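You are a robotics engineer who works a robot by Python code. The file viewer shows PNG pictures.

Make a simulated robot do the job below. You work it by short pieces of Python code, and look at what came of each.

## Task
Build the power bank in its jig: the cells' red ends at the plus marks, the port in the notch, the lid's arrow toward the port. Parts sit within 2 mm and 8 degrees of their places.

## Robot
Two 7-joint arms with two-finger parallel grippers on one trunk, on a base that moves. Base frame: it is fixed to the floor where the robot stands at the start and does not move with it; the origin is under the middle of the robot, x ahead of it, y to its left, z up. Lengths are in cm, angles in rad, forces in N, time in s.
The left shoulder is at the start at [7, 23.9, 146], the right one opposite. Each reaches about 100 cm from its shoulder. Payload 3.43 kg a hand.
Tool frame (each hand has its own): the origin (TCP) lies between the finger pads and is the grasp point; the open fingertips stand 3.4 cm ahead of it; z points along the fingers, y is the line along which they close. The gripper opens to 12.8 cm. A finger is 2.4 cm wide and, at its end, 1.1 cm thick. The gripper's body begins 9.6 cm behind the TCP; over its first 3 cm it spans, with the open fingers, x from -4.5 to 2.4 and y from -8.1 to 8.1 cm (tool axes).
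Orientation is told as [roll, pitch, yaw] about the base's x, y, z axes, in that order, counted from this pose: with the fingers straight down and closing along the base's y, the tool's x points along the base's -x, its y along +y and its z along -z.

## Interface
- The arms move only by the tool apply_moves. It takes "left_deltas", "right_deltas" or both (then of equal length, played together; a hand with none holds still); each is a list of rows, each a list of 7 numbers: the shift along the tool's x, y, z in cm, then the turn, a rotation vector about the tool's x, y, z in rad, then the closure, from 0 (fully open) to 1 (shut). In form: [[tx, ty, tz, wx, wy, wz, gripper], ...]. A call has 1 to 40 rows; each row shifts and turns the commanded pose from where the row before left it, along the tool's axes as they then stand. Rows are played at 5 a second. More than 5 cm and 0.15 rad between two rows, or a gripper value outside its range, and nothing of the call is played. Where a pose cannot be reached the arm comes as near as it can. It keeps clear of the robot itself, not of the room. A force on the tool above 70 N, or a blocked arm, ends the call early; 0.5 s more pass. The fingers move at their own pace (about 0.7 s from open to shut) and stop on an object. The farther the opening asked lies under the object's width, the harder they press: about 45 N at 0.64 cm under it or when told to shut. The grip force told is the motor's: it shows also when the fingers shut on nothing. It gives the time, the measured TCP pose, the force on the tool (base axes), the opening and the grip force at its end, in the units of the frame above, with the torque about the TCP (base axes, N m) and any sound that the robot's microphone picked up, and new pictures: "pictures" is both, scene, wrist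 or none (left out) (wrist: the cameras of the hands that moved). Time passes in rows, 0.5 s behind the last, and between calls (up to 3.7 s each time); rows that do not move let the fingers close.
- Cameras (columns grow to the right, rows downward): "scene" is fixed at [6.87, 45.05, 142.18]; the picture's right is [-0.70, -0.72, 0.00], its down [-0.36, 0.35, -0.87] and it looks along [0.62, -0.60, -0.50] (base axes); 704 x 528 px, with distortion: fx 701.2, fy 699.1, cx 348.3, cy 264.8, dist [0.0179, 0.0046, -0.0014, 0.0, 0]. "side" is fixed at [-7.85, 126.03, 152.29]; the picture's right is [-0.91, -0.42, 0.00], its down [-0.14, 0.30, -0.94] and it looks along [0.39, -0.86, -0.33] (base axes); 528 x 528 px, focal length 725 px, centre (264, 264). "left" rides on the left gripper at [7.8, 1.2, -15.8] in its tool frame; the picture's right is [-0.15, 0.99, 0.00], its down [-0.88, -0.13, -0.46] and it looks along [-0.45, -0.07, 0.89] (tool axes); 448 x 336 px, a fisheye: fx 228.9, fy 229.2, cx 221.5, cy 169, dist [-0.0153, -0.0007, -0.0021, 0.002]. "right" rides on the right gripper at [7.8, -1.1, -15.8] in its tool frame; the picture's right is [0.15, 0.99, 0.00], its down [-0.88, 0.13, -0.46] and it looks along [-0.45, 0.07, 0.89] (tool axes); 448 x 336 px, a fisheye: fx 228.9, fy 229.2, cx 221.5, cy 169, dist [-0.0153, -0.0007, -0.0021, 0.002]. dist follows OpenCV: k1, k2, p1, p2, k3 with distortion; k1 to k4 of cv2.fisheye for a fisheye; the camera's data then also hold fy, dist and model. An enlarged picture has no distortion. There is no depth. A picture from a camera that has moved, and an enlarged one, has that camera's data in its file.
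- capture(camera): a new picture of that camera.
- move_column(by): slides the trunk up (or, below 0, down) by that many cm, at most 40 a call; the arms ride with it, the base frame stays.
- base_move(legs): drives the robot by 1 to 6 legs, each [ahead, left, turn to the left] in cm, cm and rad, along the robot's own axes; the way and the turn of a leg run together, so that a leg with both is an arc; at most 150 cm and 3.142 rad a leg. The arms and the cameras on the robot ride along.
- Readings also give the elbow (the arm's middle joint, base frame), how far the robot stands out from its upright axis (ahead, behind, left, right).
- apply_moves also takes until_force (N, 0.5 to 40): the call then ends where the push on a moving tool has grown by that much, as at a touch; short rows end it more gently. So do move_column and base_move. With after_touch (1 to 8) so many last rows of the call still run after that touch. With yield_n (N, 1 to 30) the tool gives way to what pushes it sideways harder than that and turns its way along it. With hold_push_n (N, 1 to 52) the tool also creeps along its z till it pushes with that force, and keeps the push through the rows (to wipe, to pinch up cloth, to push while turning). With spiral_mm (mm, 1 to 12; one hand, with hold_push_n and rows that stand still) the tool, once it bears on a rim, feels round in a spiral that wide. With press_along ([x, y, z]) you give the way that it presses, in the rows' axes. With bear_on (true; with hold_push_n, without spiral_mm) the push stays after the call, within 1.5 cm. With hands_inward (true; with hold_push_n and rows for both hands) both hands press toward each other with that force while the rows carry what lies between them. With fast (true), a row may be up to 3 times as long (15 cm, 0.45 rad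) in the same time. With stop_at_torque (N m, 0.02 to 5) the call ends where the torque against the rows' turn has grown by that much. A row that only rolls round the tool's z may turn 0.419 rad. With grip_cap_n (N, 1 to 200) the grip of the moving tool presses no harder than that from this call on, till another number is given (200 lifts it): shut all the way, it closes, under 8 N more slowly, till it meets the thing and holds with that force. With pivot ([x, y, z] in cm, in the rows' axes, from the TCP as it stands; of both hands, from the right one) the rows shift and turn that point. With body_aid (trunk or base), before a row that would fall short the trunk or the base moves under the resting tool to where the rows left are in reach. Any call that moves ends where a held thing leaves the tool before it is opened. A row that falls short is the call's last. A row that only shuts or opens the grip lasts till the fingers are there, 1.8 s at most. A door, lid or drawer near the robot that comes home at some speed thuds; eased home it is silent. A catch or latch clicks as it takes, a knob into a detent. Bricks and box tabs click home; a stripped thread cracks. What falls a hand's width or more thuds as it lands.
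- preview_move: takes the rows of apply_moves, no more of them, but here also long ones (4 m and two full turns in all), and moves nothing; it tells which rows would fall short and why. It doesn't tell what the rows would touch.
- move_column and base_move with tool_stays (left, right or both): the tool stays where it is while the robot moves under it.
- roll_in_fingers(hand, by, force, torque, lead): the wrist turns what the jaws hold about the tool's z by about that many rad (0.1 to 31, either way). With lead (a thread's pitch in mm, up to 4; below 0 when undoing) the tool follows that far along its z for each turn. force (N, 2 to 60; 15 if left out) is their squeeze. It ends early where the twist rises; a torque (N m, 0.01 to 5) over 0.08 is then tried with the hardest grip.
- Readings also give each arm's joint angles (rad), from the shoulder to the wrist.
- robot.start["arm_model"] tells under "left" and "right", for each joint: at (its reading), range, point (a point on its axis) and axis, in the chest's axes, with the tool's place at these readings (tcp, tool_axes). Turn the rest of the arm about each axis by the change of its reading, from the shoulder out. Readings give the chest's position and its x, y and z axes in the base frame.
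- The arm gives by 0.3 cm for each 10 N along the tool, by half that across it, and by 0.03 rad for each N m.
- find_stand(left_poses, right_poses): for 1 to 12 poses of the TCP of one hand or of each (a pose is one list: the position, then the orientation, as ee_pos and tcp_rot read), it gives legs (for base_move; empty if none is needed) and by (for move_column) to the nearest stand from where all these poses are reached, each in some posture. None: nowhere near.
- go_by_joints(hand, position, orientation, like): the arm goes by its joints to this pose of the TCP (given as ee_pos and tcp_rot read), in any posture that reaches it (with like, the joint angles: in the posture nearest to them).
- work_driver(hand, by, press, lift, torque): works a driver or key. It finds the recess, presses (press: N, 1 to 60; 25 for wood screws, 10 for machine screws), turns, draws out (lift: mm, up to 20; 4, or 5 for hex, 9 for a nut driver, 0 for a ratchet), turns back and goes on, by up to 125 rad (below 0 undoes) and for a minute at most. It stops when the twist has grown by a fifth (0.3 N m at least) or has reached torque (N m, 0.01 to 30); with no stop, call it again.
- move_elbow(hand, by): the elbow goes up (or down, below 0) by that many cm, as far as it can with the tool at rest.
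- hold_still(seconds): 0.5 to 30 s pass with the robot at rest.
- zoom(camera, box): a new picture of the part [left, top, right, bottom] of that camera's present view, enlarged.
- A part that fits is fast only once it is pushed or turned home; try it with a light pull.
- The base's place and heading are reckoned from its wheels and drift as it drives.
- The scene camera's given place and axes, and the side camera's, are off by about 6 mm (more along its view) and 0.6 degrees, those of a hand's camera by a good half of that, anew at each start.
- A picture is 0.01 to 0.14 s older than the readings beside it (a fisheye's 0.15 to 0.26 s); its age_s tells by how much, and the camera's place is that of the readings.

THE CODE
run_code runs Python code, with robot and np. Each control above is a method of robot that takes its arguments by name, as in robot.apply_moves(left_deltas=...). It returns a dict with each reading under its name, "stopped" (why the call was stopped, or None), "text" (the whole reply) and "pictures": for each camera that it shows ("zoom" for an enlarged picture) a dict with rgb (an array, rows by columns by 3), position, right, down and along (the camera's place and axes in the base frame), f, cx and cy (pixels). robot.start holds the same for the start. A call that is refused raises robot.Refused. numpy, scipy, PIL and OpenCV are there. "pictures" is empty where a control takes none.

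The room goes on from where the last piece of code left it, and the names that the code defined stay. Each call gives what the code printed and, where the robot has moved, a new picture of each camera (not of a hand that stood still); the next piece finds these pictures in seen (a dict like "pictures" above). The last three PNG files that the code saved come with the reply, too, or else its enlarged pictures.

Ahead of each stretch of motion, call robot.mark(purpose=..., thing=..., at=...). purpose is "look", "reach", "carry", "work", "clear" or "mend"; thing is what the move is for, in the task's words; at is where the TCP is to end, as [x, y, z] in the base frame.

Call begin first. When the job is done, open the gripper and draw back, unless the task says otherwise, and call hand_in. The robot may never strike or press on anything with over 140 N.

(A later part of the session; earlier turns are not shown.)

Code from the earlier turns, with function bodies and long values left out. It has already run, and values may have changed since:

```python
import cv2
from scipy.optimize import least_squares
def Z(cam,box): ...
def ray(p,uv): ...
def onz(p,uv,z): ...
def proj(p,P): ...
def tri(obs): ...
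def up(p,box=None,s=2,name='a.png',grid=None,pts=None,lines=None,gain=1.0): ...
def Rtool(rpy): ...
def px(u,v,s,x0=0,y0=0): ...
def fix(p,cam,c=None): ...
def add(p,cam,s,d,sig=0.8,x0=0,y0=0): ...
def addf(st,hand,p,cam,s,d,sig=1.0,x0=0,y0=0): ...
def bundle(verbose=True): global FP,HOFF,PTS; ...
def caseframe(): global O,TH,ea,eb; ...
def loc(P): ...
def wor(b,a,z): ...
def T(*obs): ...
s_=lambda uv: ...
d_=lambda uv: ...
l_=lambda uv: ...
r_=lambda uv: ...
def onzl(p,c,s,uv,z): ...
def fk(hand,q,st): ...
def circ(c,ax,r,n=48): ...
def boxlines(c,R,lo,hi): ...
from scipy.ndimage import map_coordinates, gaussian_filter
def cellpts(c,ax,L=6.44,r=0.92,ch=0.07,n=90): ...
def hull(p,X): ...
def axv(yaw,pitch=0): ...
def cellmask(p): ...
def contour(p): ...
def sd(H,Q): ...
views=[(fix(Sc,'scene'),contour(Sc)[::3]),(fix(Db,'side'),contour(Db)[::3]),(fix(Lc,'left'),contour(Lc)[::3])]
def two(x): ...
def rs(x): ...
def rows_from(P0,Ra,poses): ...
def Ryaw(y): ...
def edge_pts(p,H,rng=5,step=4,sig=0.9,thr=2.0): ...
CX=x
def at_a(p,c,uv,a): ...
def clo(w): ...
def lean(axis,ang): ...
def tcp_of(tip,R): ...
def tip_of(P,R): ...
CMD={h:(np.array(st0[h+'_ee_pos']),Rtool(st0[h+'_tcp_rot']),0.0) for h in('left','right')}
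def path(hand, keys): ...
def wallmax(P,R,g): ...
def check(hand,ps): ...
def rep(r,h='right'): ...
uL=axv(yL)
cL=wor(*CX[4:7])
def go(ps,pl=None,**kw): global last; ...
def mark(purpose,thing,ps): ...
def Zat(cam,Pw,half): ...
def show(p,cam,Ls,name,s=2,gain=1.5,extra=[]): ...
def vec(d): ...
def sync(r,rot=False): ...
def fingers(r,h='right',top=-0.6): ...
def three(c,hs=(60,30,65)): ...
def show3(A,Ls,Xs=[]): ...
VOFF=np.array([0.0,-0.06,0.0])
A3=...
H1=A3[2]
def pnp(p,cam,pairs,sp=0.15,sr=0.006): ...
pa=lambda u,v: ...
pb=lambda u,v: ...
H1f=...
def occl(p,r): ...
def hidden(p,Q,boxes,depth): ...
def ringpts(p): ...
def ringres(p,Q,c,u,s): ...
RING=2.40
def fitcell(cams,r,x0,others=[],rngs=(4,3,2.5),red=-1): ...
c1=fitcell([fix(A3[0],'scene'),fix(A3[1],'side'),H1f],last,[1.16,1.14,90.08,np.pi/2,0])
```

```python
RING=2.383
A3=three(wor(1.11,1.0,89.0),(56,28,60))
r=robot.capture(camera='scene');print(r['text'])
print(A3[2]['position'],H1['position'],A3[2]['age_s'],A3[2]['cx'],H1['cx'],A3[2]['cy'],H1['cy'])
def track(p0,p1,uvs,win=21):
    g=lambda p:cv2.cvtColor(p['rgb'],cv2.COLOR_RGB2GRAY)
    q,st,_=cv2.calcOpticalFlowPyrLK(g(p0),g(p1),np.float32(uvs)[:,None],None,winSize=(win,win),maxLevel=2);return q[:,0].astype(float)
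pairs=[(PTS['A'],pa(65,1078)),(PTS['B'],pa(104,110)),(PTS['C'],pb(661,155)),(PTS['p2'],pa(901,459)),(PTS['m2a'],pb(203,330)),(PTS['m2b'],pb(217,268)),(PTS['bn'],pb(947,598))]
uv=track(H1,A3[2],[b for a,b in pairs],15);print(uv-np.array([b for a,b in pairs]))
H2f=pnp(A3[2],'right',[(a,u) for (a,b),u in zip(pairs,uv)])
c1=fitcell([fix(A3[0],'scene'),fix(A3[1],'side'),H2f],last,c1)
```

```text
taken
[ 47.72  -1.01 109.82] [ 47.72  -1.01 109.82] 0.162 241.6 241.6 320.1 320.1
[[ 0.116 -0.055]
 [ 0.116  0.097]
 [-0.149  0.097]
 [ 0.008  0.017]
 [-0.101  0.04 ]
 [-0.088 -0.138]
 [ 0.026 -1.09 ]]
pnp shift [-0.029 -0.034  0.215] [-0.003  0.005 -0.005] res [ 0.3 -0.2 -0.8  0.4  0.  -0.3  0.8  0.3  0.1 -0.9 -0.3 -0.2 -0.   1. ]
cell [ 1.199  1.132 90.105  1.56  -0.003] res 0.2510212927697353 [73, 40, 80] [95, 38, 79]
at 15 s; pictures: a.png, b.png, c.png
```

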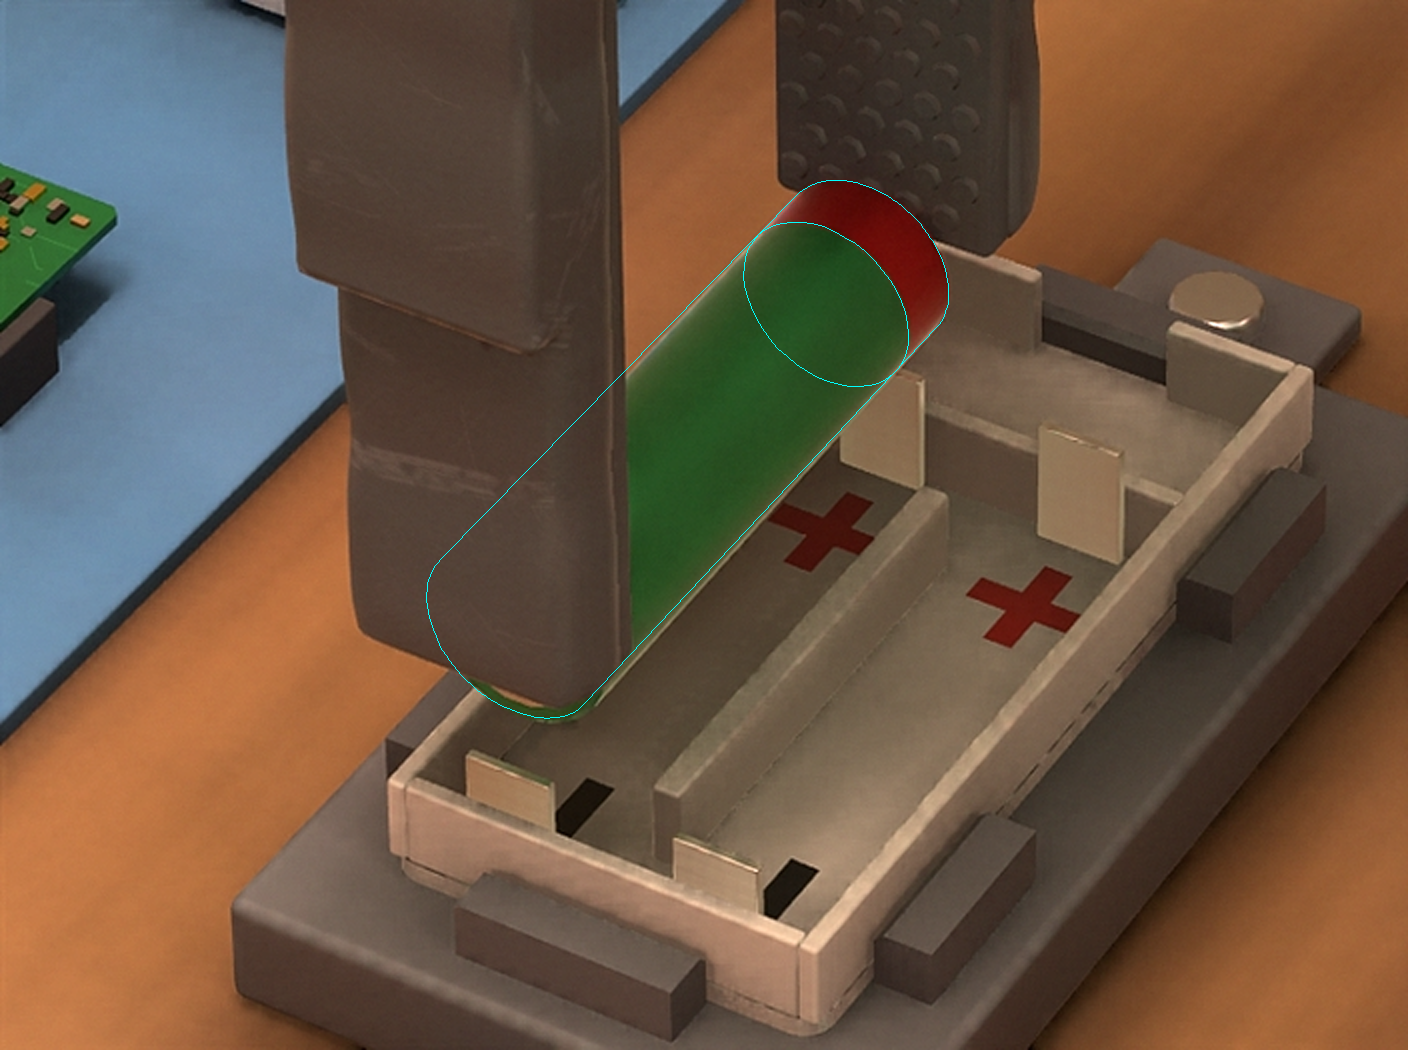

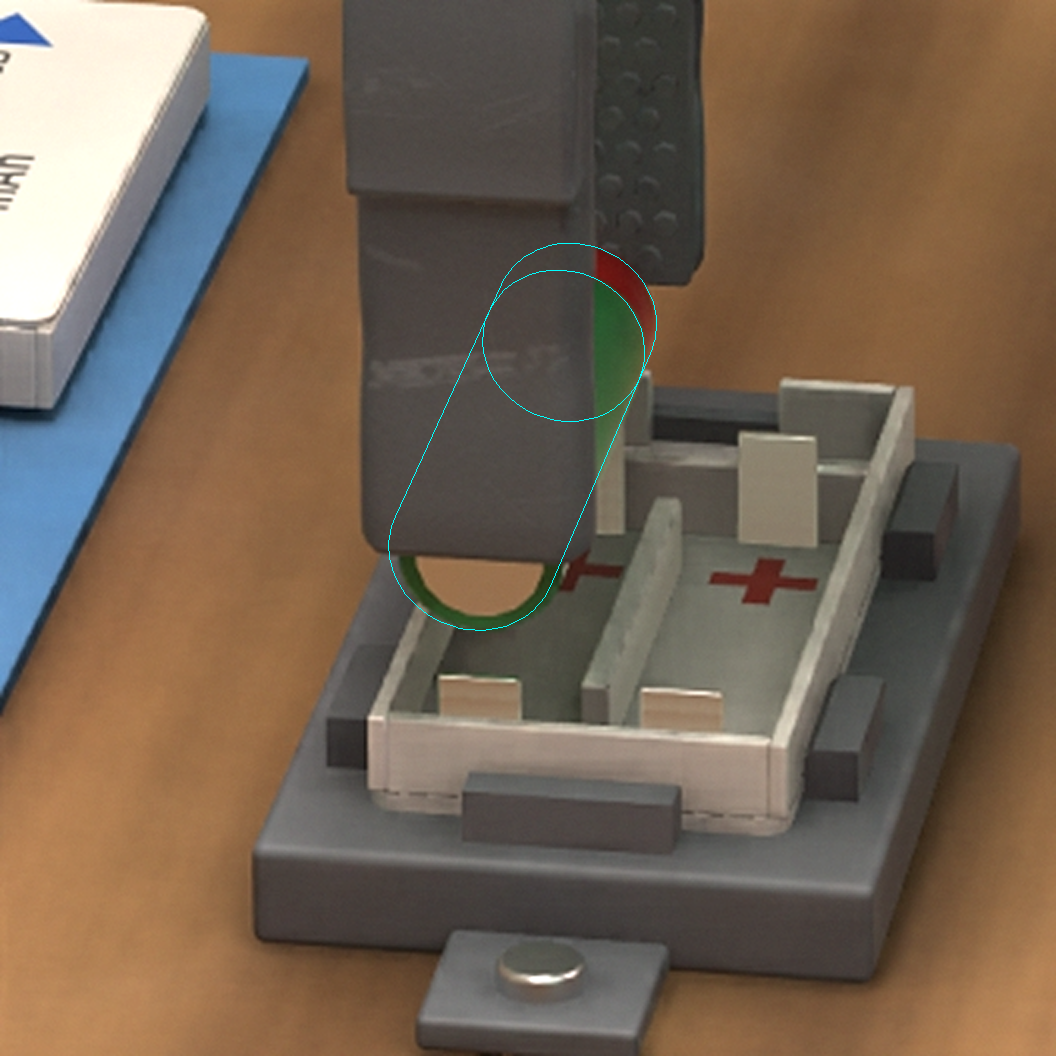

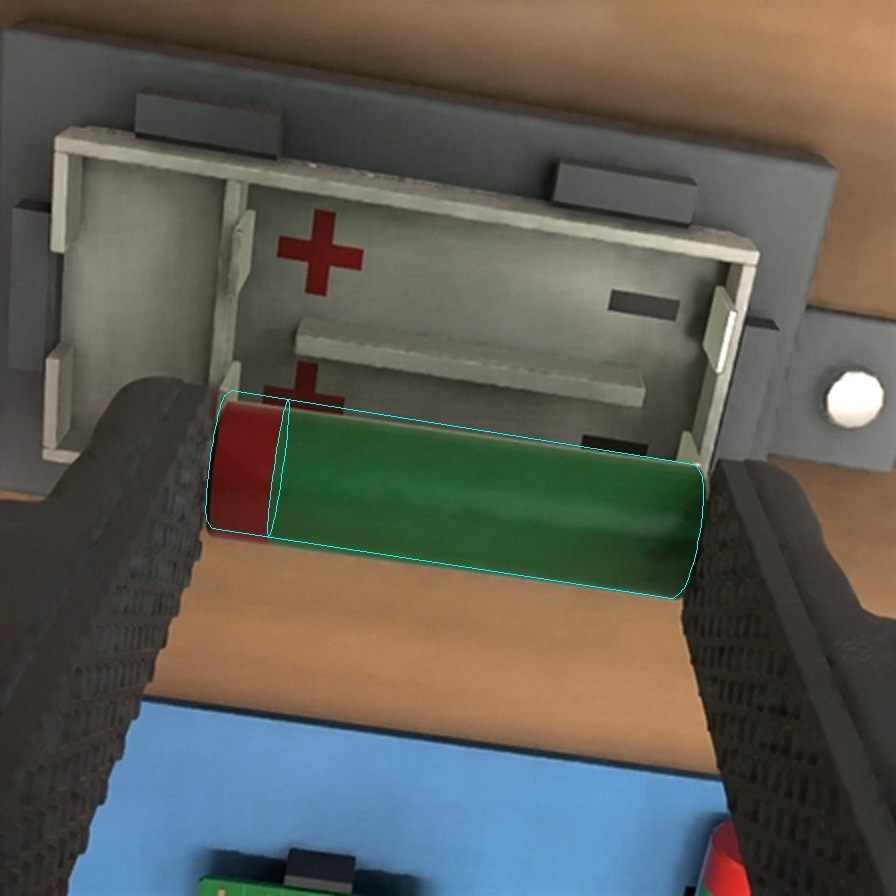

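```python
cams=[fix(A3[0],'scene'),fix(A3[1],'side'),H1f]
c1=fitcell(cams,last,[1.21,1.15,90.07,1.585,0.0],rngs=(5,3,2.5,2.5))
```

```text
cell [ 1.198  1.137 90.108  1.562 -0.005] res 0.31403871590322296 [68, 42, 87] [95, 38, 75]
at 15 s; pictures: a.png, b.png, c.png
```

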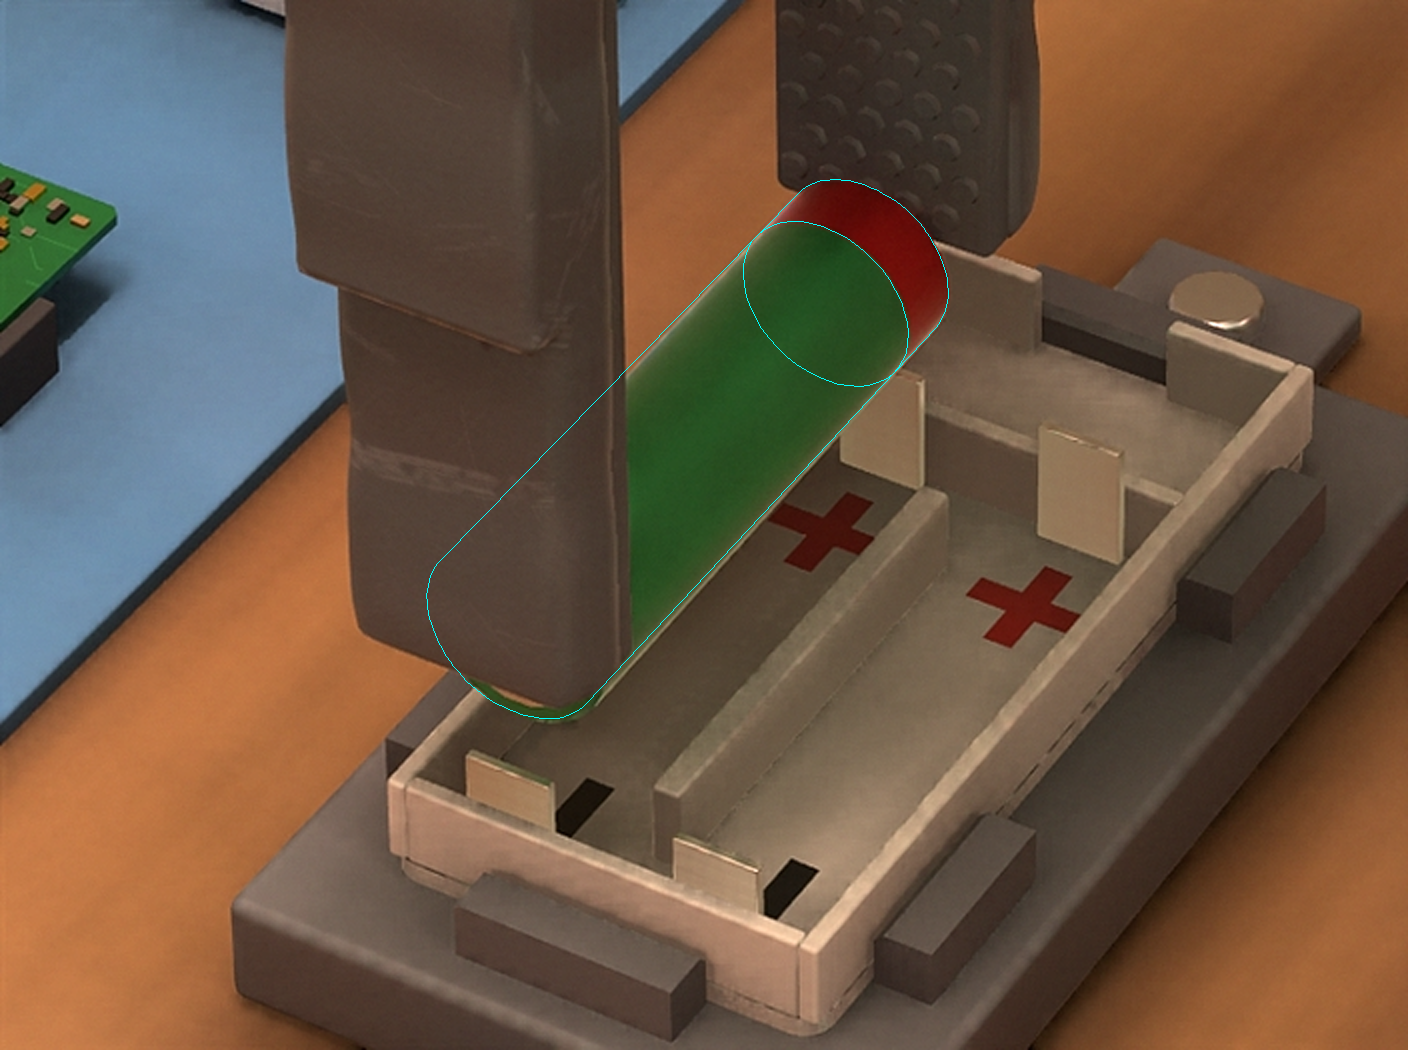

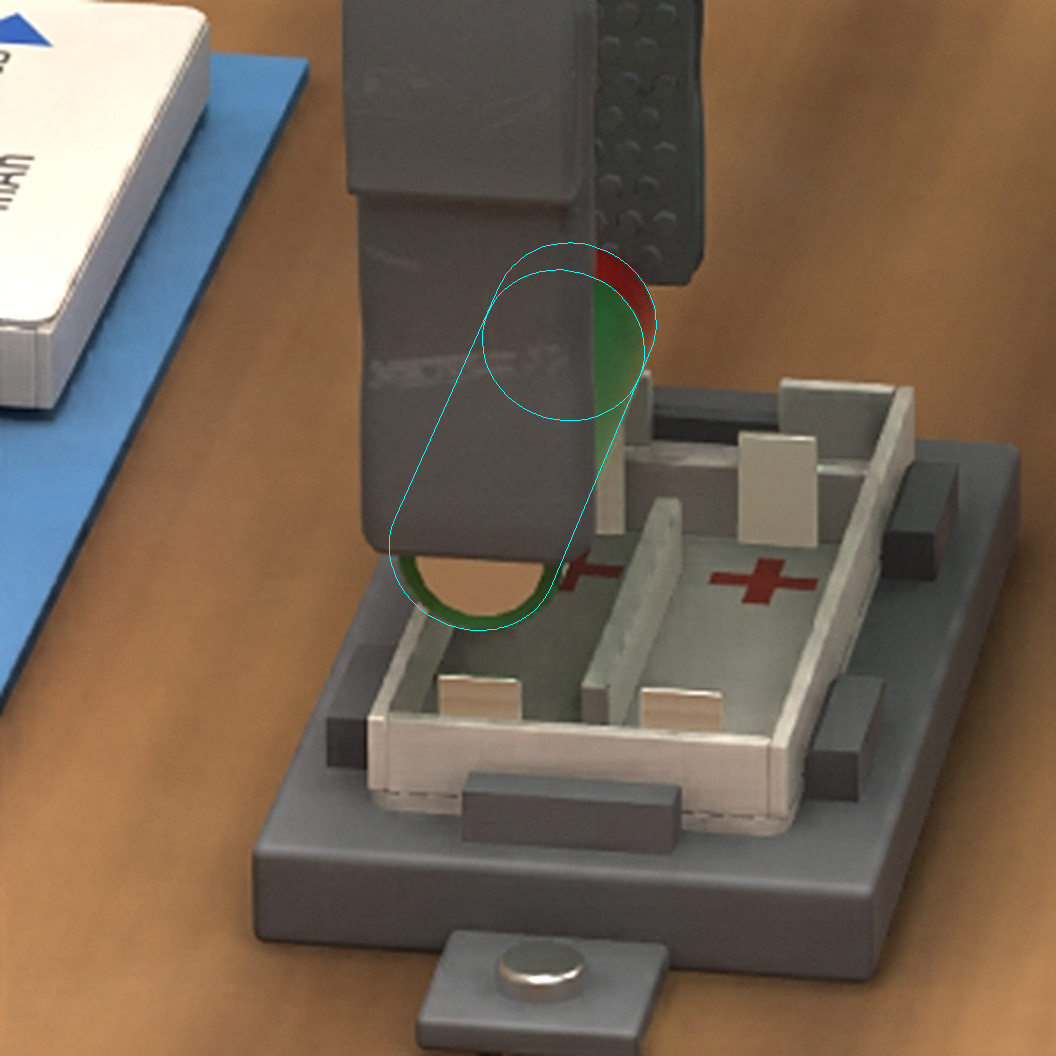

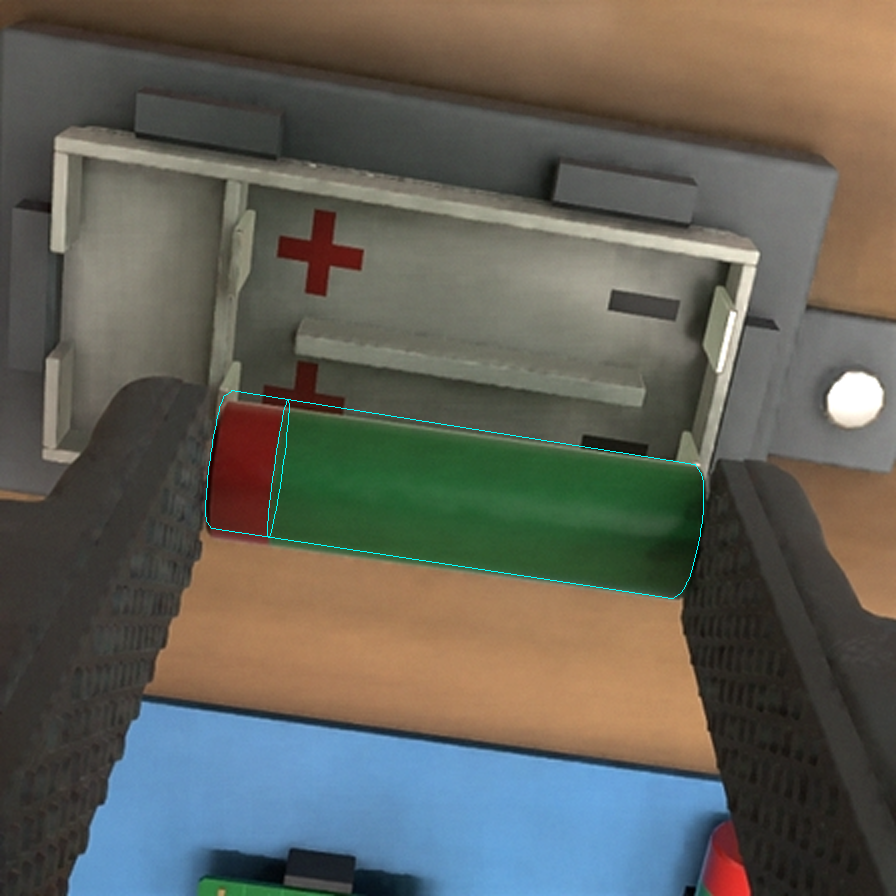

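```python
for pair in((0,1),(0,2),(1,2)):
    fitcell([cams[i] for i in pair],last,[1.21,1.15,90.07,1.58,0.0],rngs=(5,3,2.5))
def rect(b0,b1,a0,a1,z): return np.array([wor(b0,a0,z),wor(b1,a0,z),wor(b1,a1,z),wor(b0,a1,z),wor(b0,a0,z)])
CASE=[rect(-2.28,2.28,-4.8,4.8,88.28),rect(-2.09,2.09,-4.6,4.6,88.28),rect(-0.138,0.138,-1.34,3.68,88.28)]+[rect(s*1.11-0.14,s*1.11+0.14,-1.78,-0.57,87.42) for s in(-1,1)]+[rect(s*1.11-0.14,s*1.11+0.14,3.0,4.0,87.41) for s in(-1,1)]
for p,n in zip(cams,'abc'): up(p,s=3 if n!='a' else 2,name=n+'.png',gain=1.6,lines=[proj(p,L) for L in CASE])
```

```text
cell [ 1.152  1.135 90.101  1.578 -0.001] res 0.2043677426239583 [101, 53] [95, 38]
cell [ 1.25   1.087 89.994  1.547 -0.056] res 0.4598232393683155 [90, 106] [95, 75]
cell [ 1.221  1.14  90.148  1.577 -0.014] res 0.13444871835932304 [40, 116] [38, 75]
at 15 s; pictures: a.png, b.png, c.png
```

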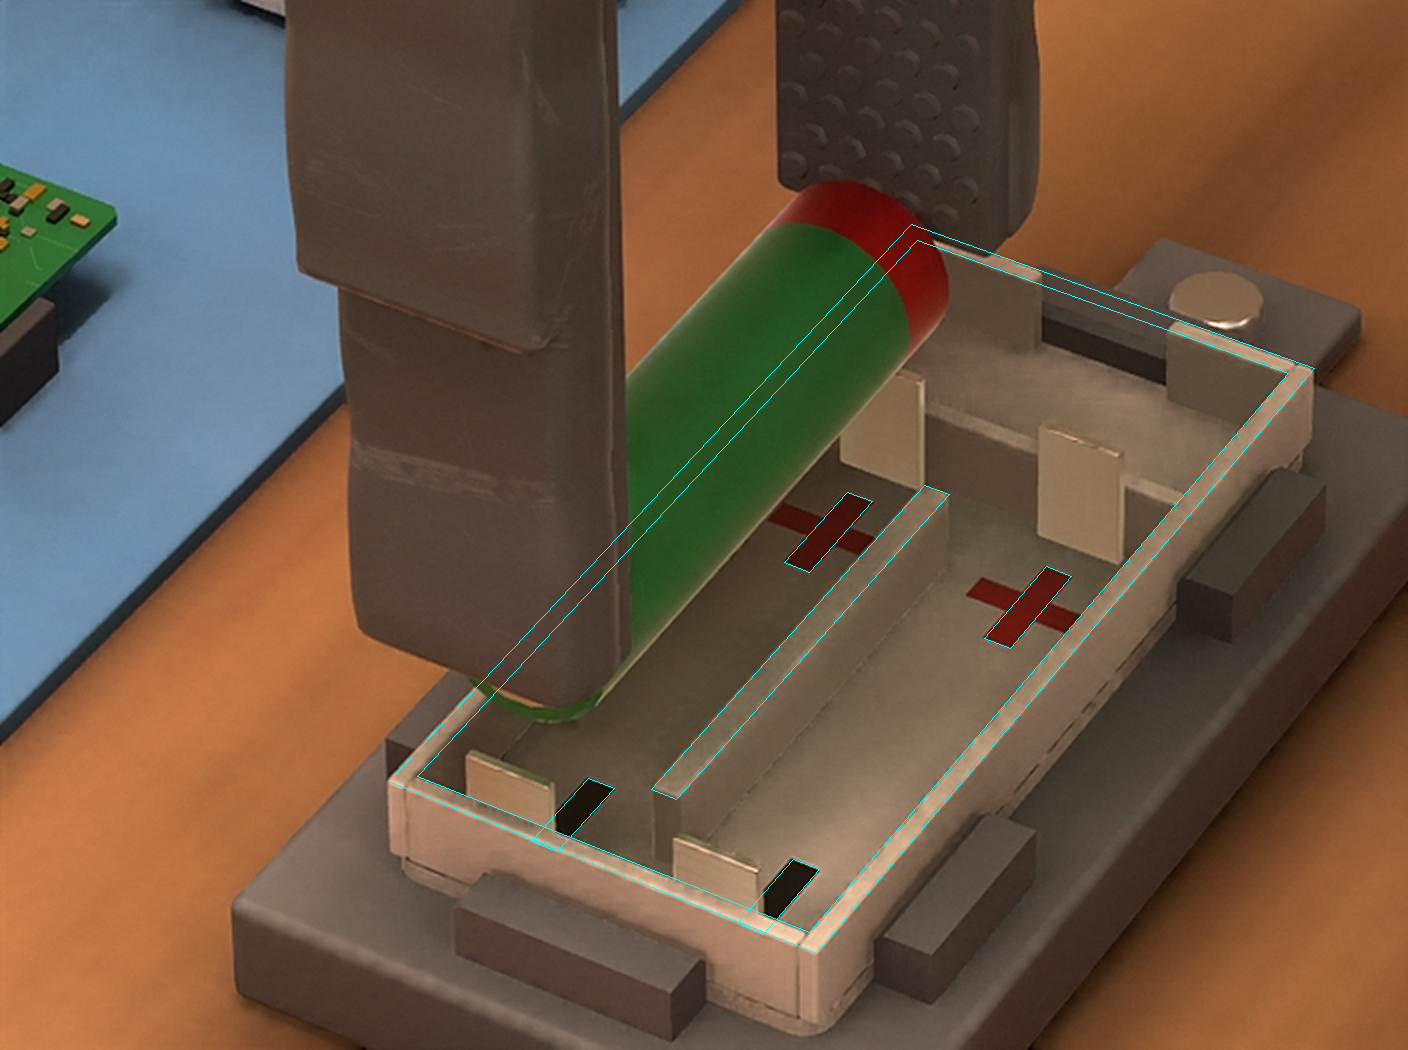

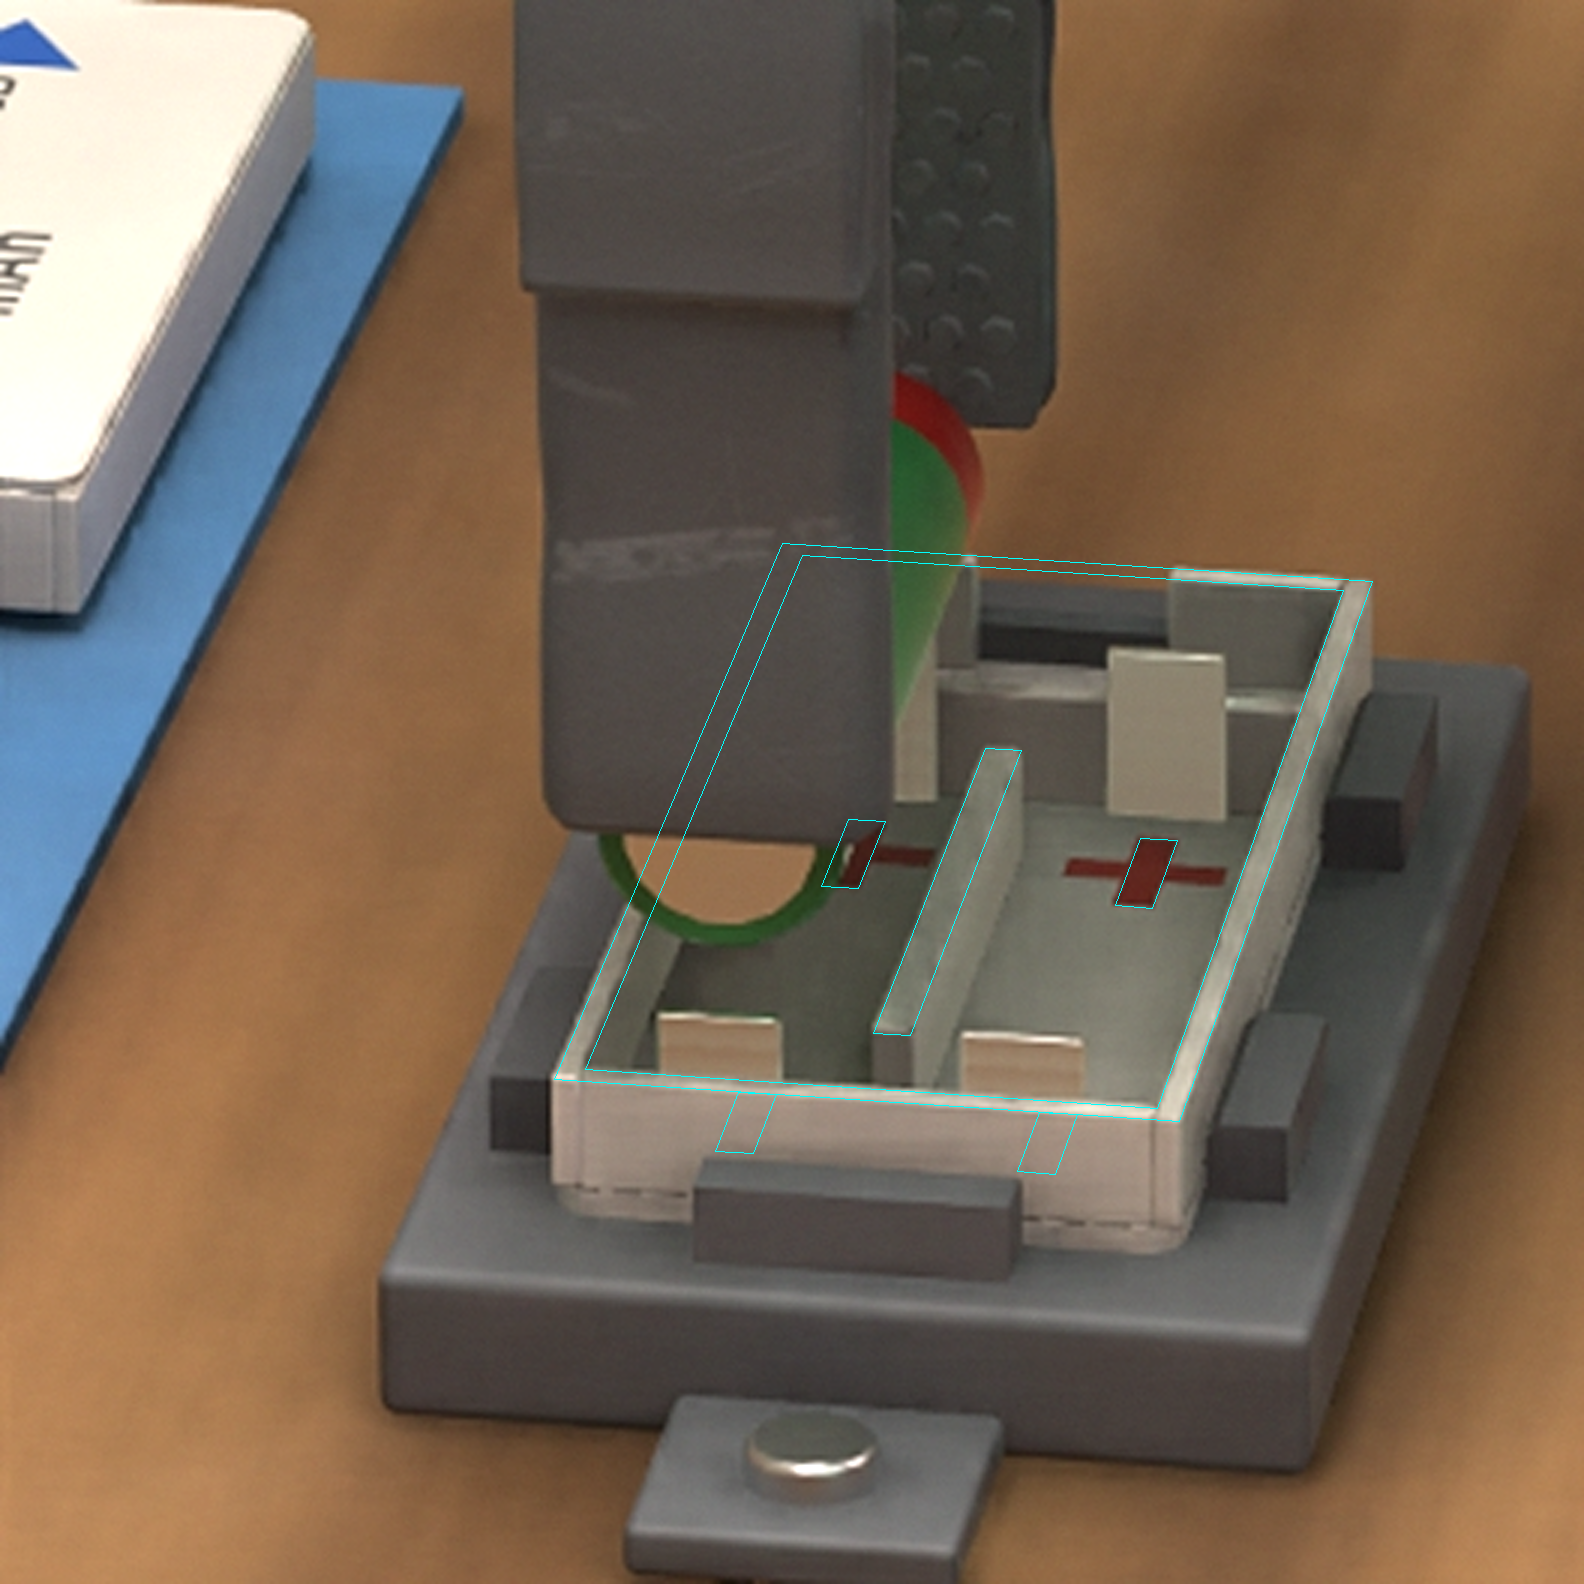

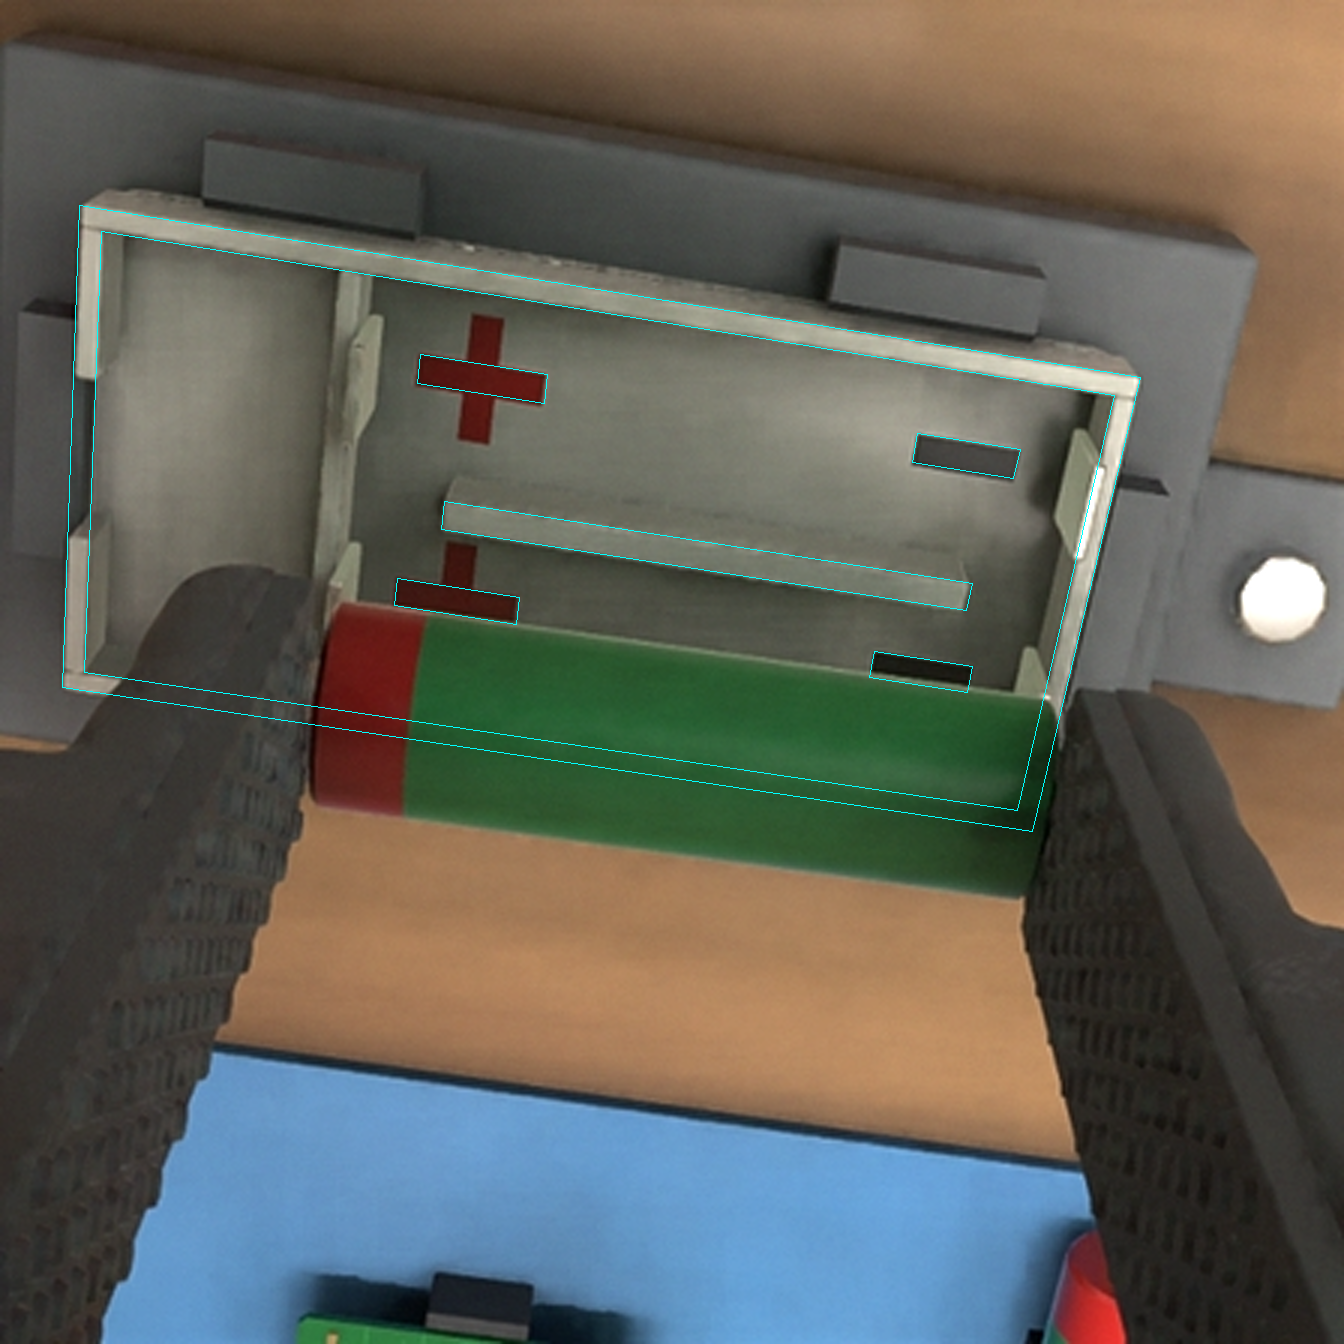

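```python
print(H1['age_s'],[p['age_s'] for p in A3])
r=robot.hold_still(seconds=0.5);rep(r);last=r
A3=three(wor(1.11,1.0,89.0),(56,28,60))
uv=track(H1,A3[2],[b for a,b in pairs],15);print(uv-np.array([b for a,b in pairs]),A3[2]['cx'],A3[2]['cy'])
H2f=pnp(A3[2],'right',[(a,u) for (a,b),u in zip(pairs,uv)][:-1])
cams=[fix(A3[0],'scene'),fix(A3[1],'side'),H2f]
c1=fitcell(cams[:2],last,[1.15,1.135,90.1,1.578,0]);c1b=fitcell(cams,last,c1)
```

```text
0.162 [0.078, 0.069, 0.162]
t 15.1 stopped None tip [ 0.967  1.188 90.51 ] cmd [ 1.11  1.15 90.55] rot err [-0.005  0.004  0.003] w 6.4 grip 19.3 F [1.0, 0.7, -0.5] T [0.0, -0.01, 0.0]
{'left_mean force': [-0.03, 0.02, -0.02], 'right_mean force': [-0.16, -0.18, -0.34]} [0.46, 0.28, 145.89] [0.12, -0.09, -0.003] [27.31, -16.35, 108.96]
[[-0.054  5.974]
 [-1.388  5.799]
 [ 0.966  2.348]
 [-0.365  4.522]
 [ 0.568  3.142]
 [ 0.655  3.092]
 [ 2.625  1.985]] 241.6 320.1
pnp shift [0.015 0.001 0.062] [0.003 0.001 0.002] res [ 0.1 -0.3 -0.7 -0.  -0.1  0.3  0.9  0.3  0.2 -0.5 -0.4  0.1]
cell [ 1.143  1.147 90.072  1.575 -0.001] res 0.2428191288534549 [100, 54] [108, 37]
cell [ 1.142  1.126 90.058  1.577  0.004] res 0.45015764479932585 [97, 53, 120] [108, 37, 77]
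at 15 s; pictures: scene, side, a.png, b.png, c.png
```

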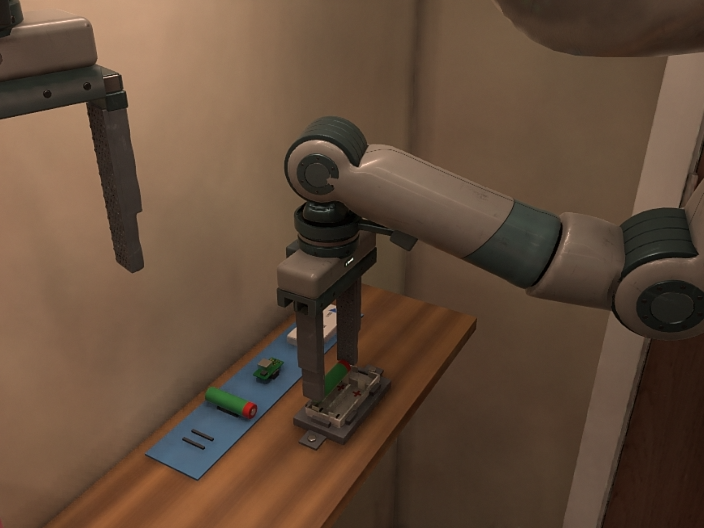

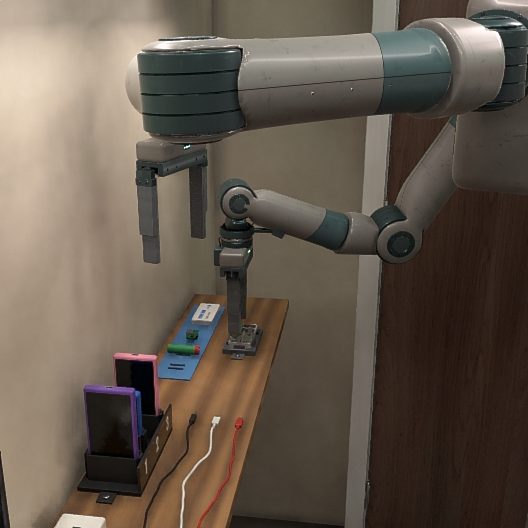

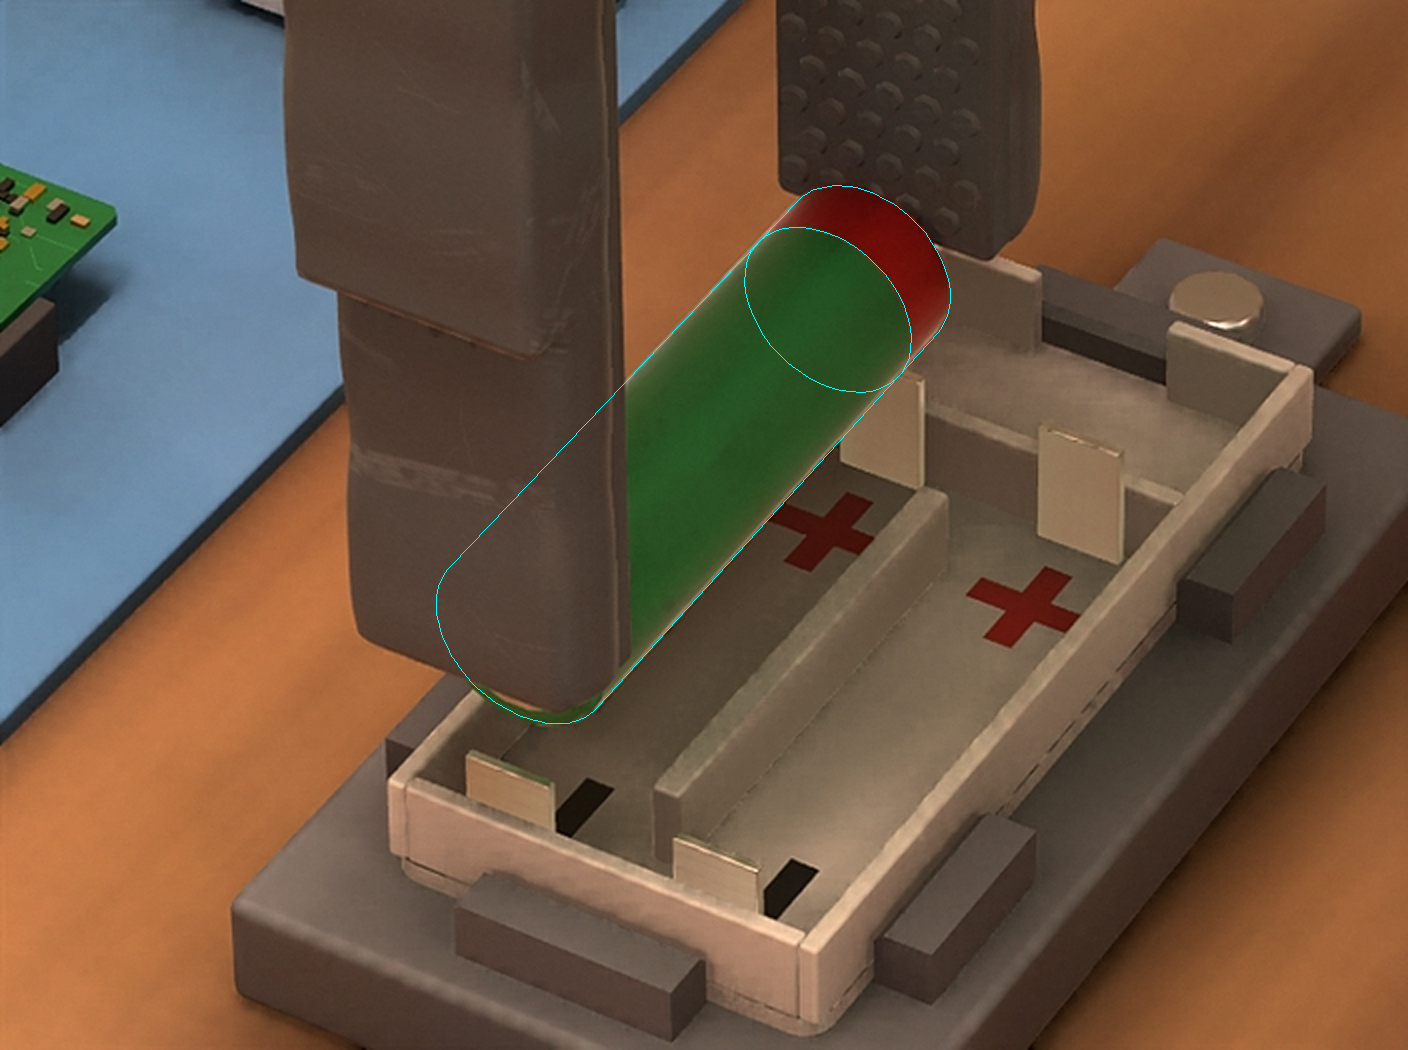

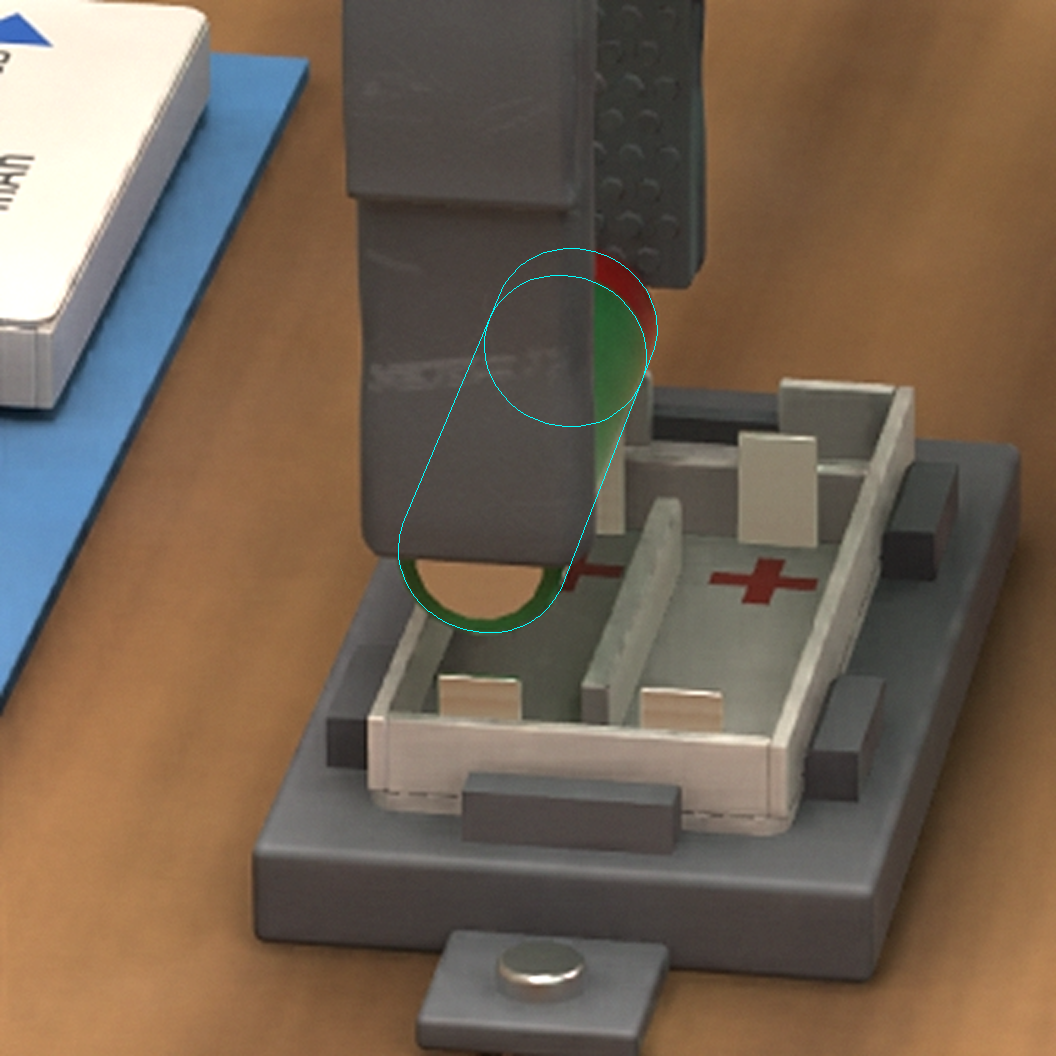

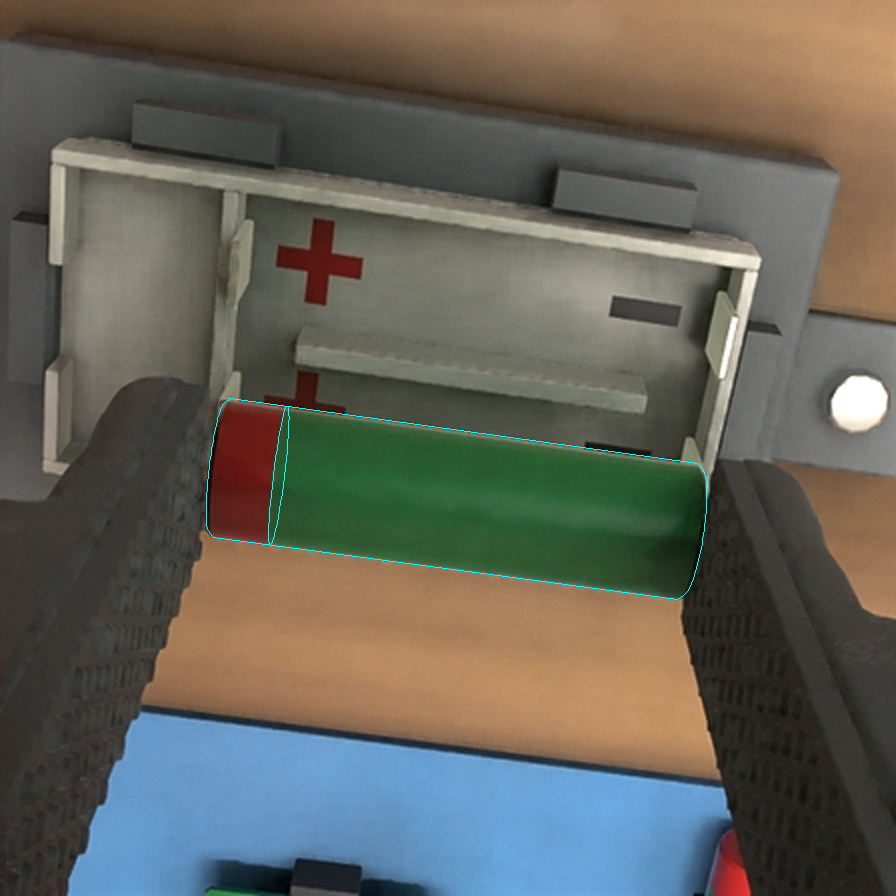

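```python
def rel(steps,dyaw=0,g=None,dR=None):
    # steps: offsets (b,a,z) of the fingertips from the present command
    P,R,g0=CMD['right'];t=tip_of(P,R);R2=lean([0,0,1],dyaw)@R
    if dR is not None: R2=dR@R2
    return [(tcp_of(t+vec(d),R2),R2,g0 if g is None else g) for d in steps]
sync(last)
ps=rel([(-0.03,0.06,-z) for z in(0.12,0.3,0.55,0.85,1.15,1.4,1.58,1.7,1.8)],-0.004)
mark('carry','first cell',ps);r=go(ps,until_force=4)
A3=three(wor(1.11,1.0,88.5),(56,28,60))
dz=loc(tip_of(r['right_ee_pos'],Rtool(r['right_tcp_rot'])))[2]-90.51
c1=fitcell([fix(A3[0],'scene'),fix(A3[1],'side'),fix(A3[2],'right')],last,[1.11,1.19,90.065+dz,1.571,0])
```

```text
rows 9 max step 0.3 0.004 wall 5.64
t 17.1 stopped stopped in row 8 (right hand): the force on the tool changed by as much as was asked; the commanded pose now lies on the row's line, as far along as the tool got tip [ 1.04   1.143 89.24 ] cmd [ 0.937  1.188 88.71 ] rot err [ 0.     0.    -0.001] w 6.4 grip 19.3 F [-0.7, 0.0, -1.5] T [0.01, 0.02, -0.03]
{"right joints allow a turn about the tool's z of": [0.0, -4.014], 'stopped in row 8 (right hand)': "the force on the tool changed by as much as was asked; the commanded pose now lies on the row's line, as far along as the tool got"} [0.49, 0.29, 145.88] [0.12, -0.09, -0.003] [26.98, -16.31, 108.88]
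time: 17.1
left_ee_pos: [50.05, 33.08, 120.13]
left_tcp_rot: [-0.001, 0.003, 0.0]
left_force: [0.2, 0.4, -0.6]
left_ft_torque: [0.03, -0.01, 0.02]
left_gripper_width: 12.78
left_grip_force: 0.1
left_joint angles: [1.524, 1.084, -1.569, 2.133, -1.611, 1.548, -2.093]
left_elbow: [30.05, 60.63, 144.71]
right_ee_pos: [54.74, 2.31, 92.64]
right_tcp_rot: [0.0, 0.0, 0.29]
right_force: [-0.7, 0.0, -1.5]
right_ft_torque: [0.01, 0.02, -0.03]
right_gripper_width: 6.4
right_grip_force: 19.3
right_joint angles: [0.428, -0.14, -0.56, 1.464, 0.119, -1.895, 0.314]
right_elbow: [26.98, -16.31, 108.88]
right joints allow a turn about the tool's z of: [0.0, -4.014]
trunk travel left (down, up): [-94.0, 0.0]
robot x, y, heading: [0.12, -0.09, -0.003]
stands out: [60.3, 29.9, 67.7, 30.4]
chest position: [0.49, 0.29, 145.88]
chest axes: [[1.0, 0.0, -0.0037], [0.0, 1.0, -0.002], [0.0037, 0.002, 1.0]]
stopped in row 8 (right hand): the force on the tool changed by as much as was asked; the commanded pose now lies on the row's line, as far along as the tool got
cell [ 1.15   1.144 88.872  1.569  0.003] res 0.24030042380263694 [121, 45, 159] [97, 38, 75]
at 17 s; pictures: scene, right, side, a.png, b.png, c.png
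```

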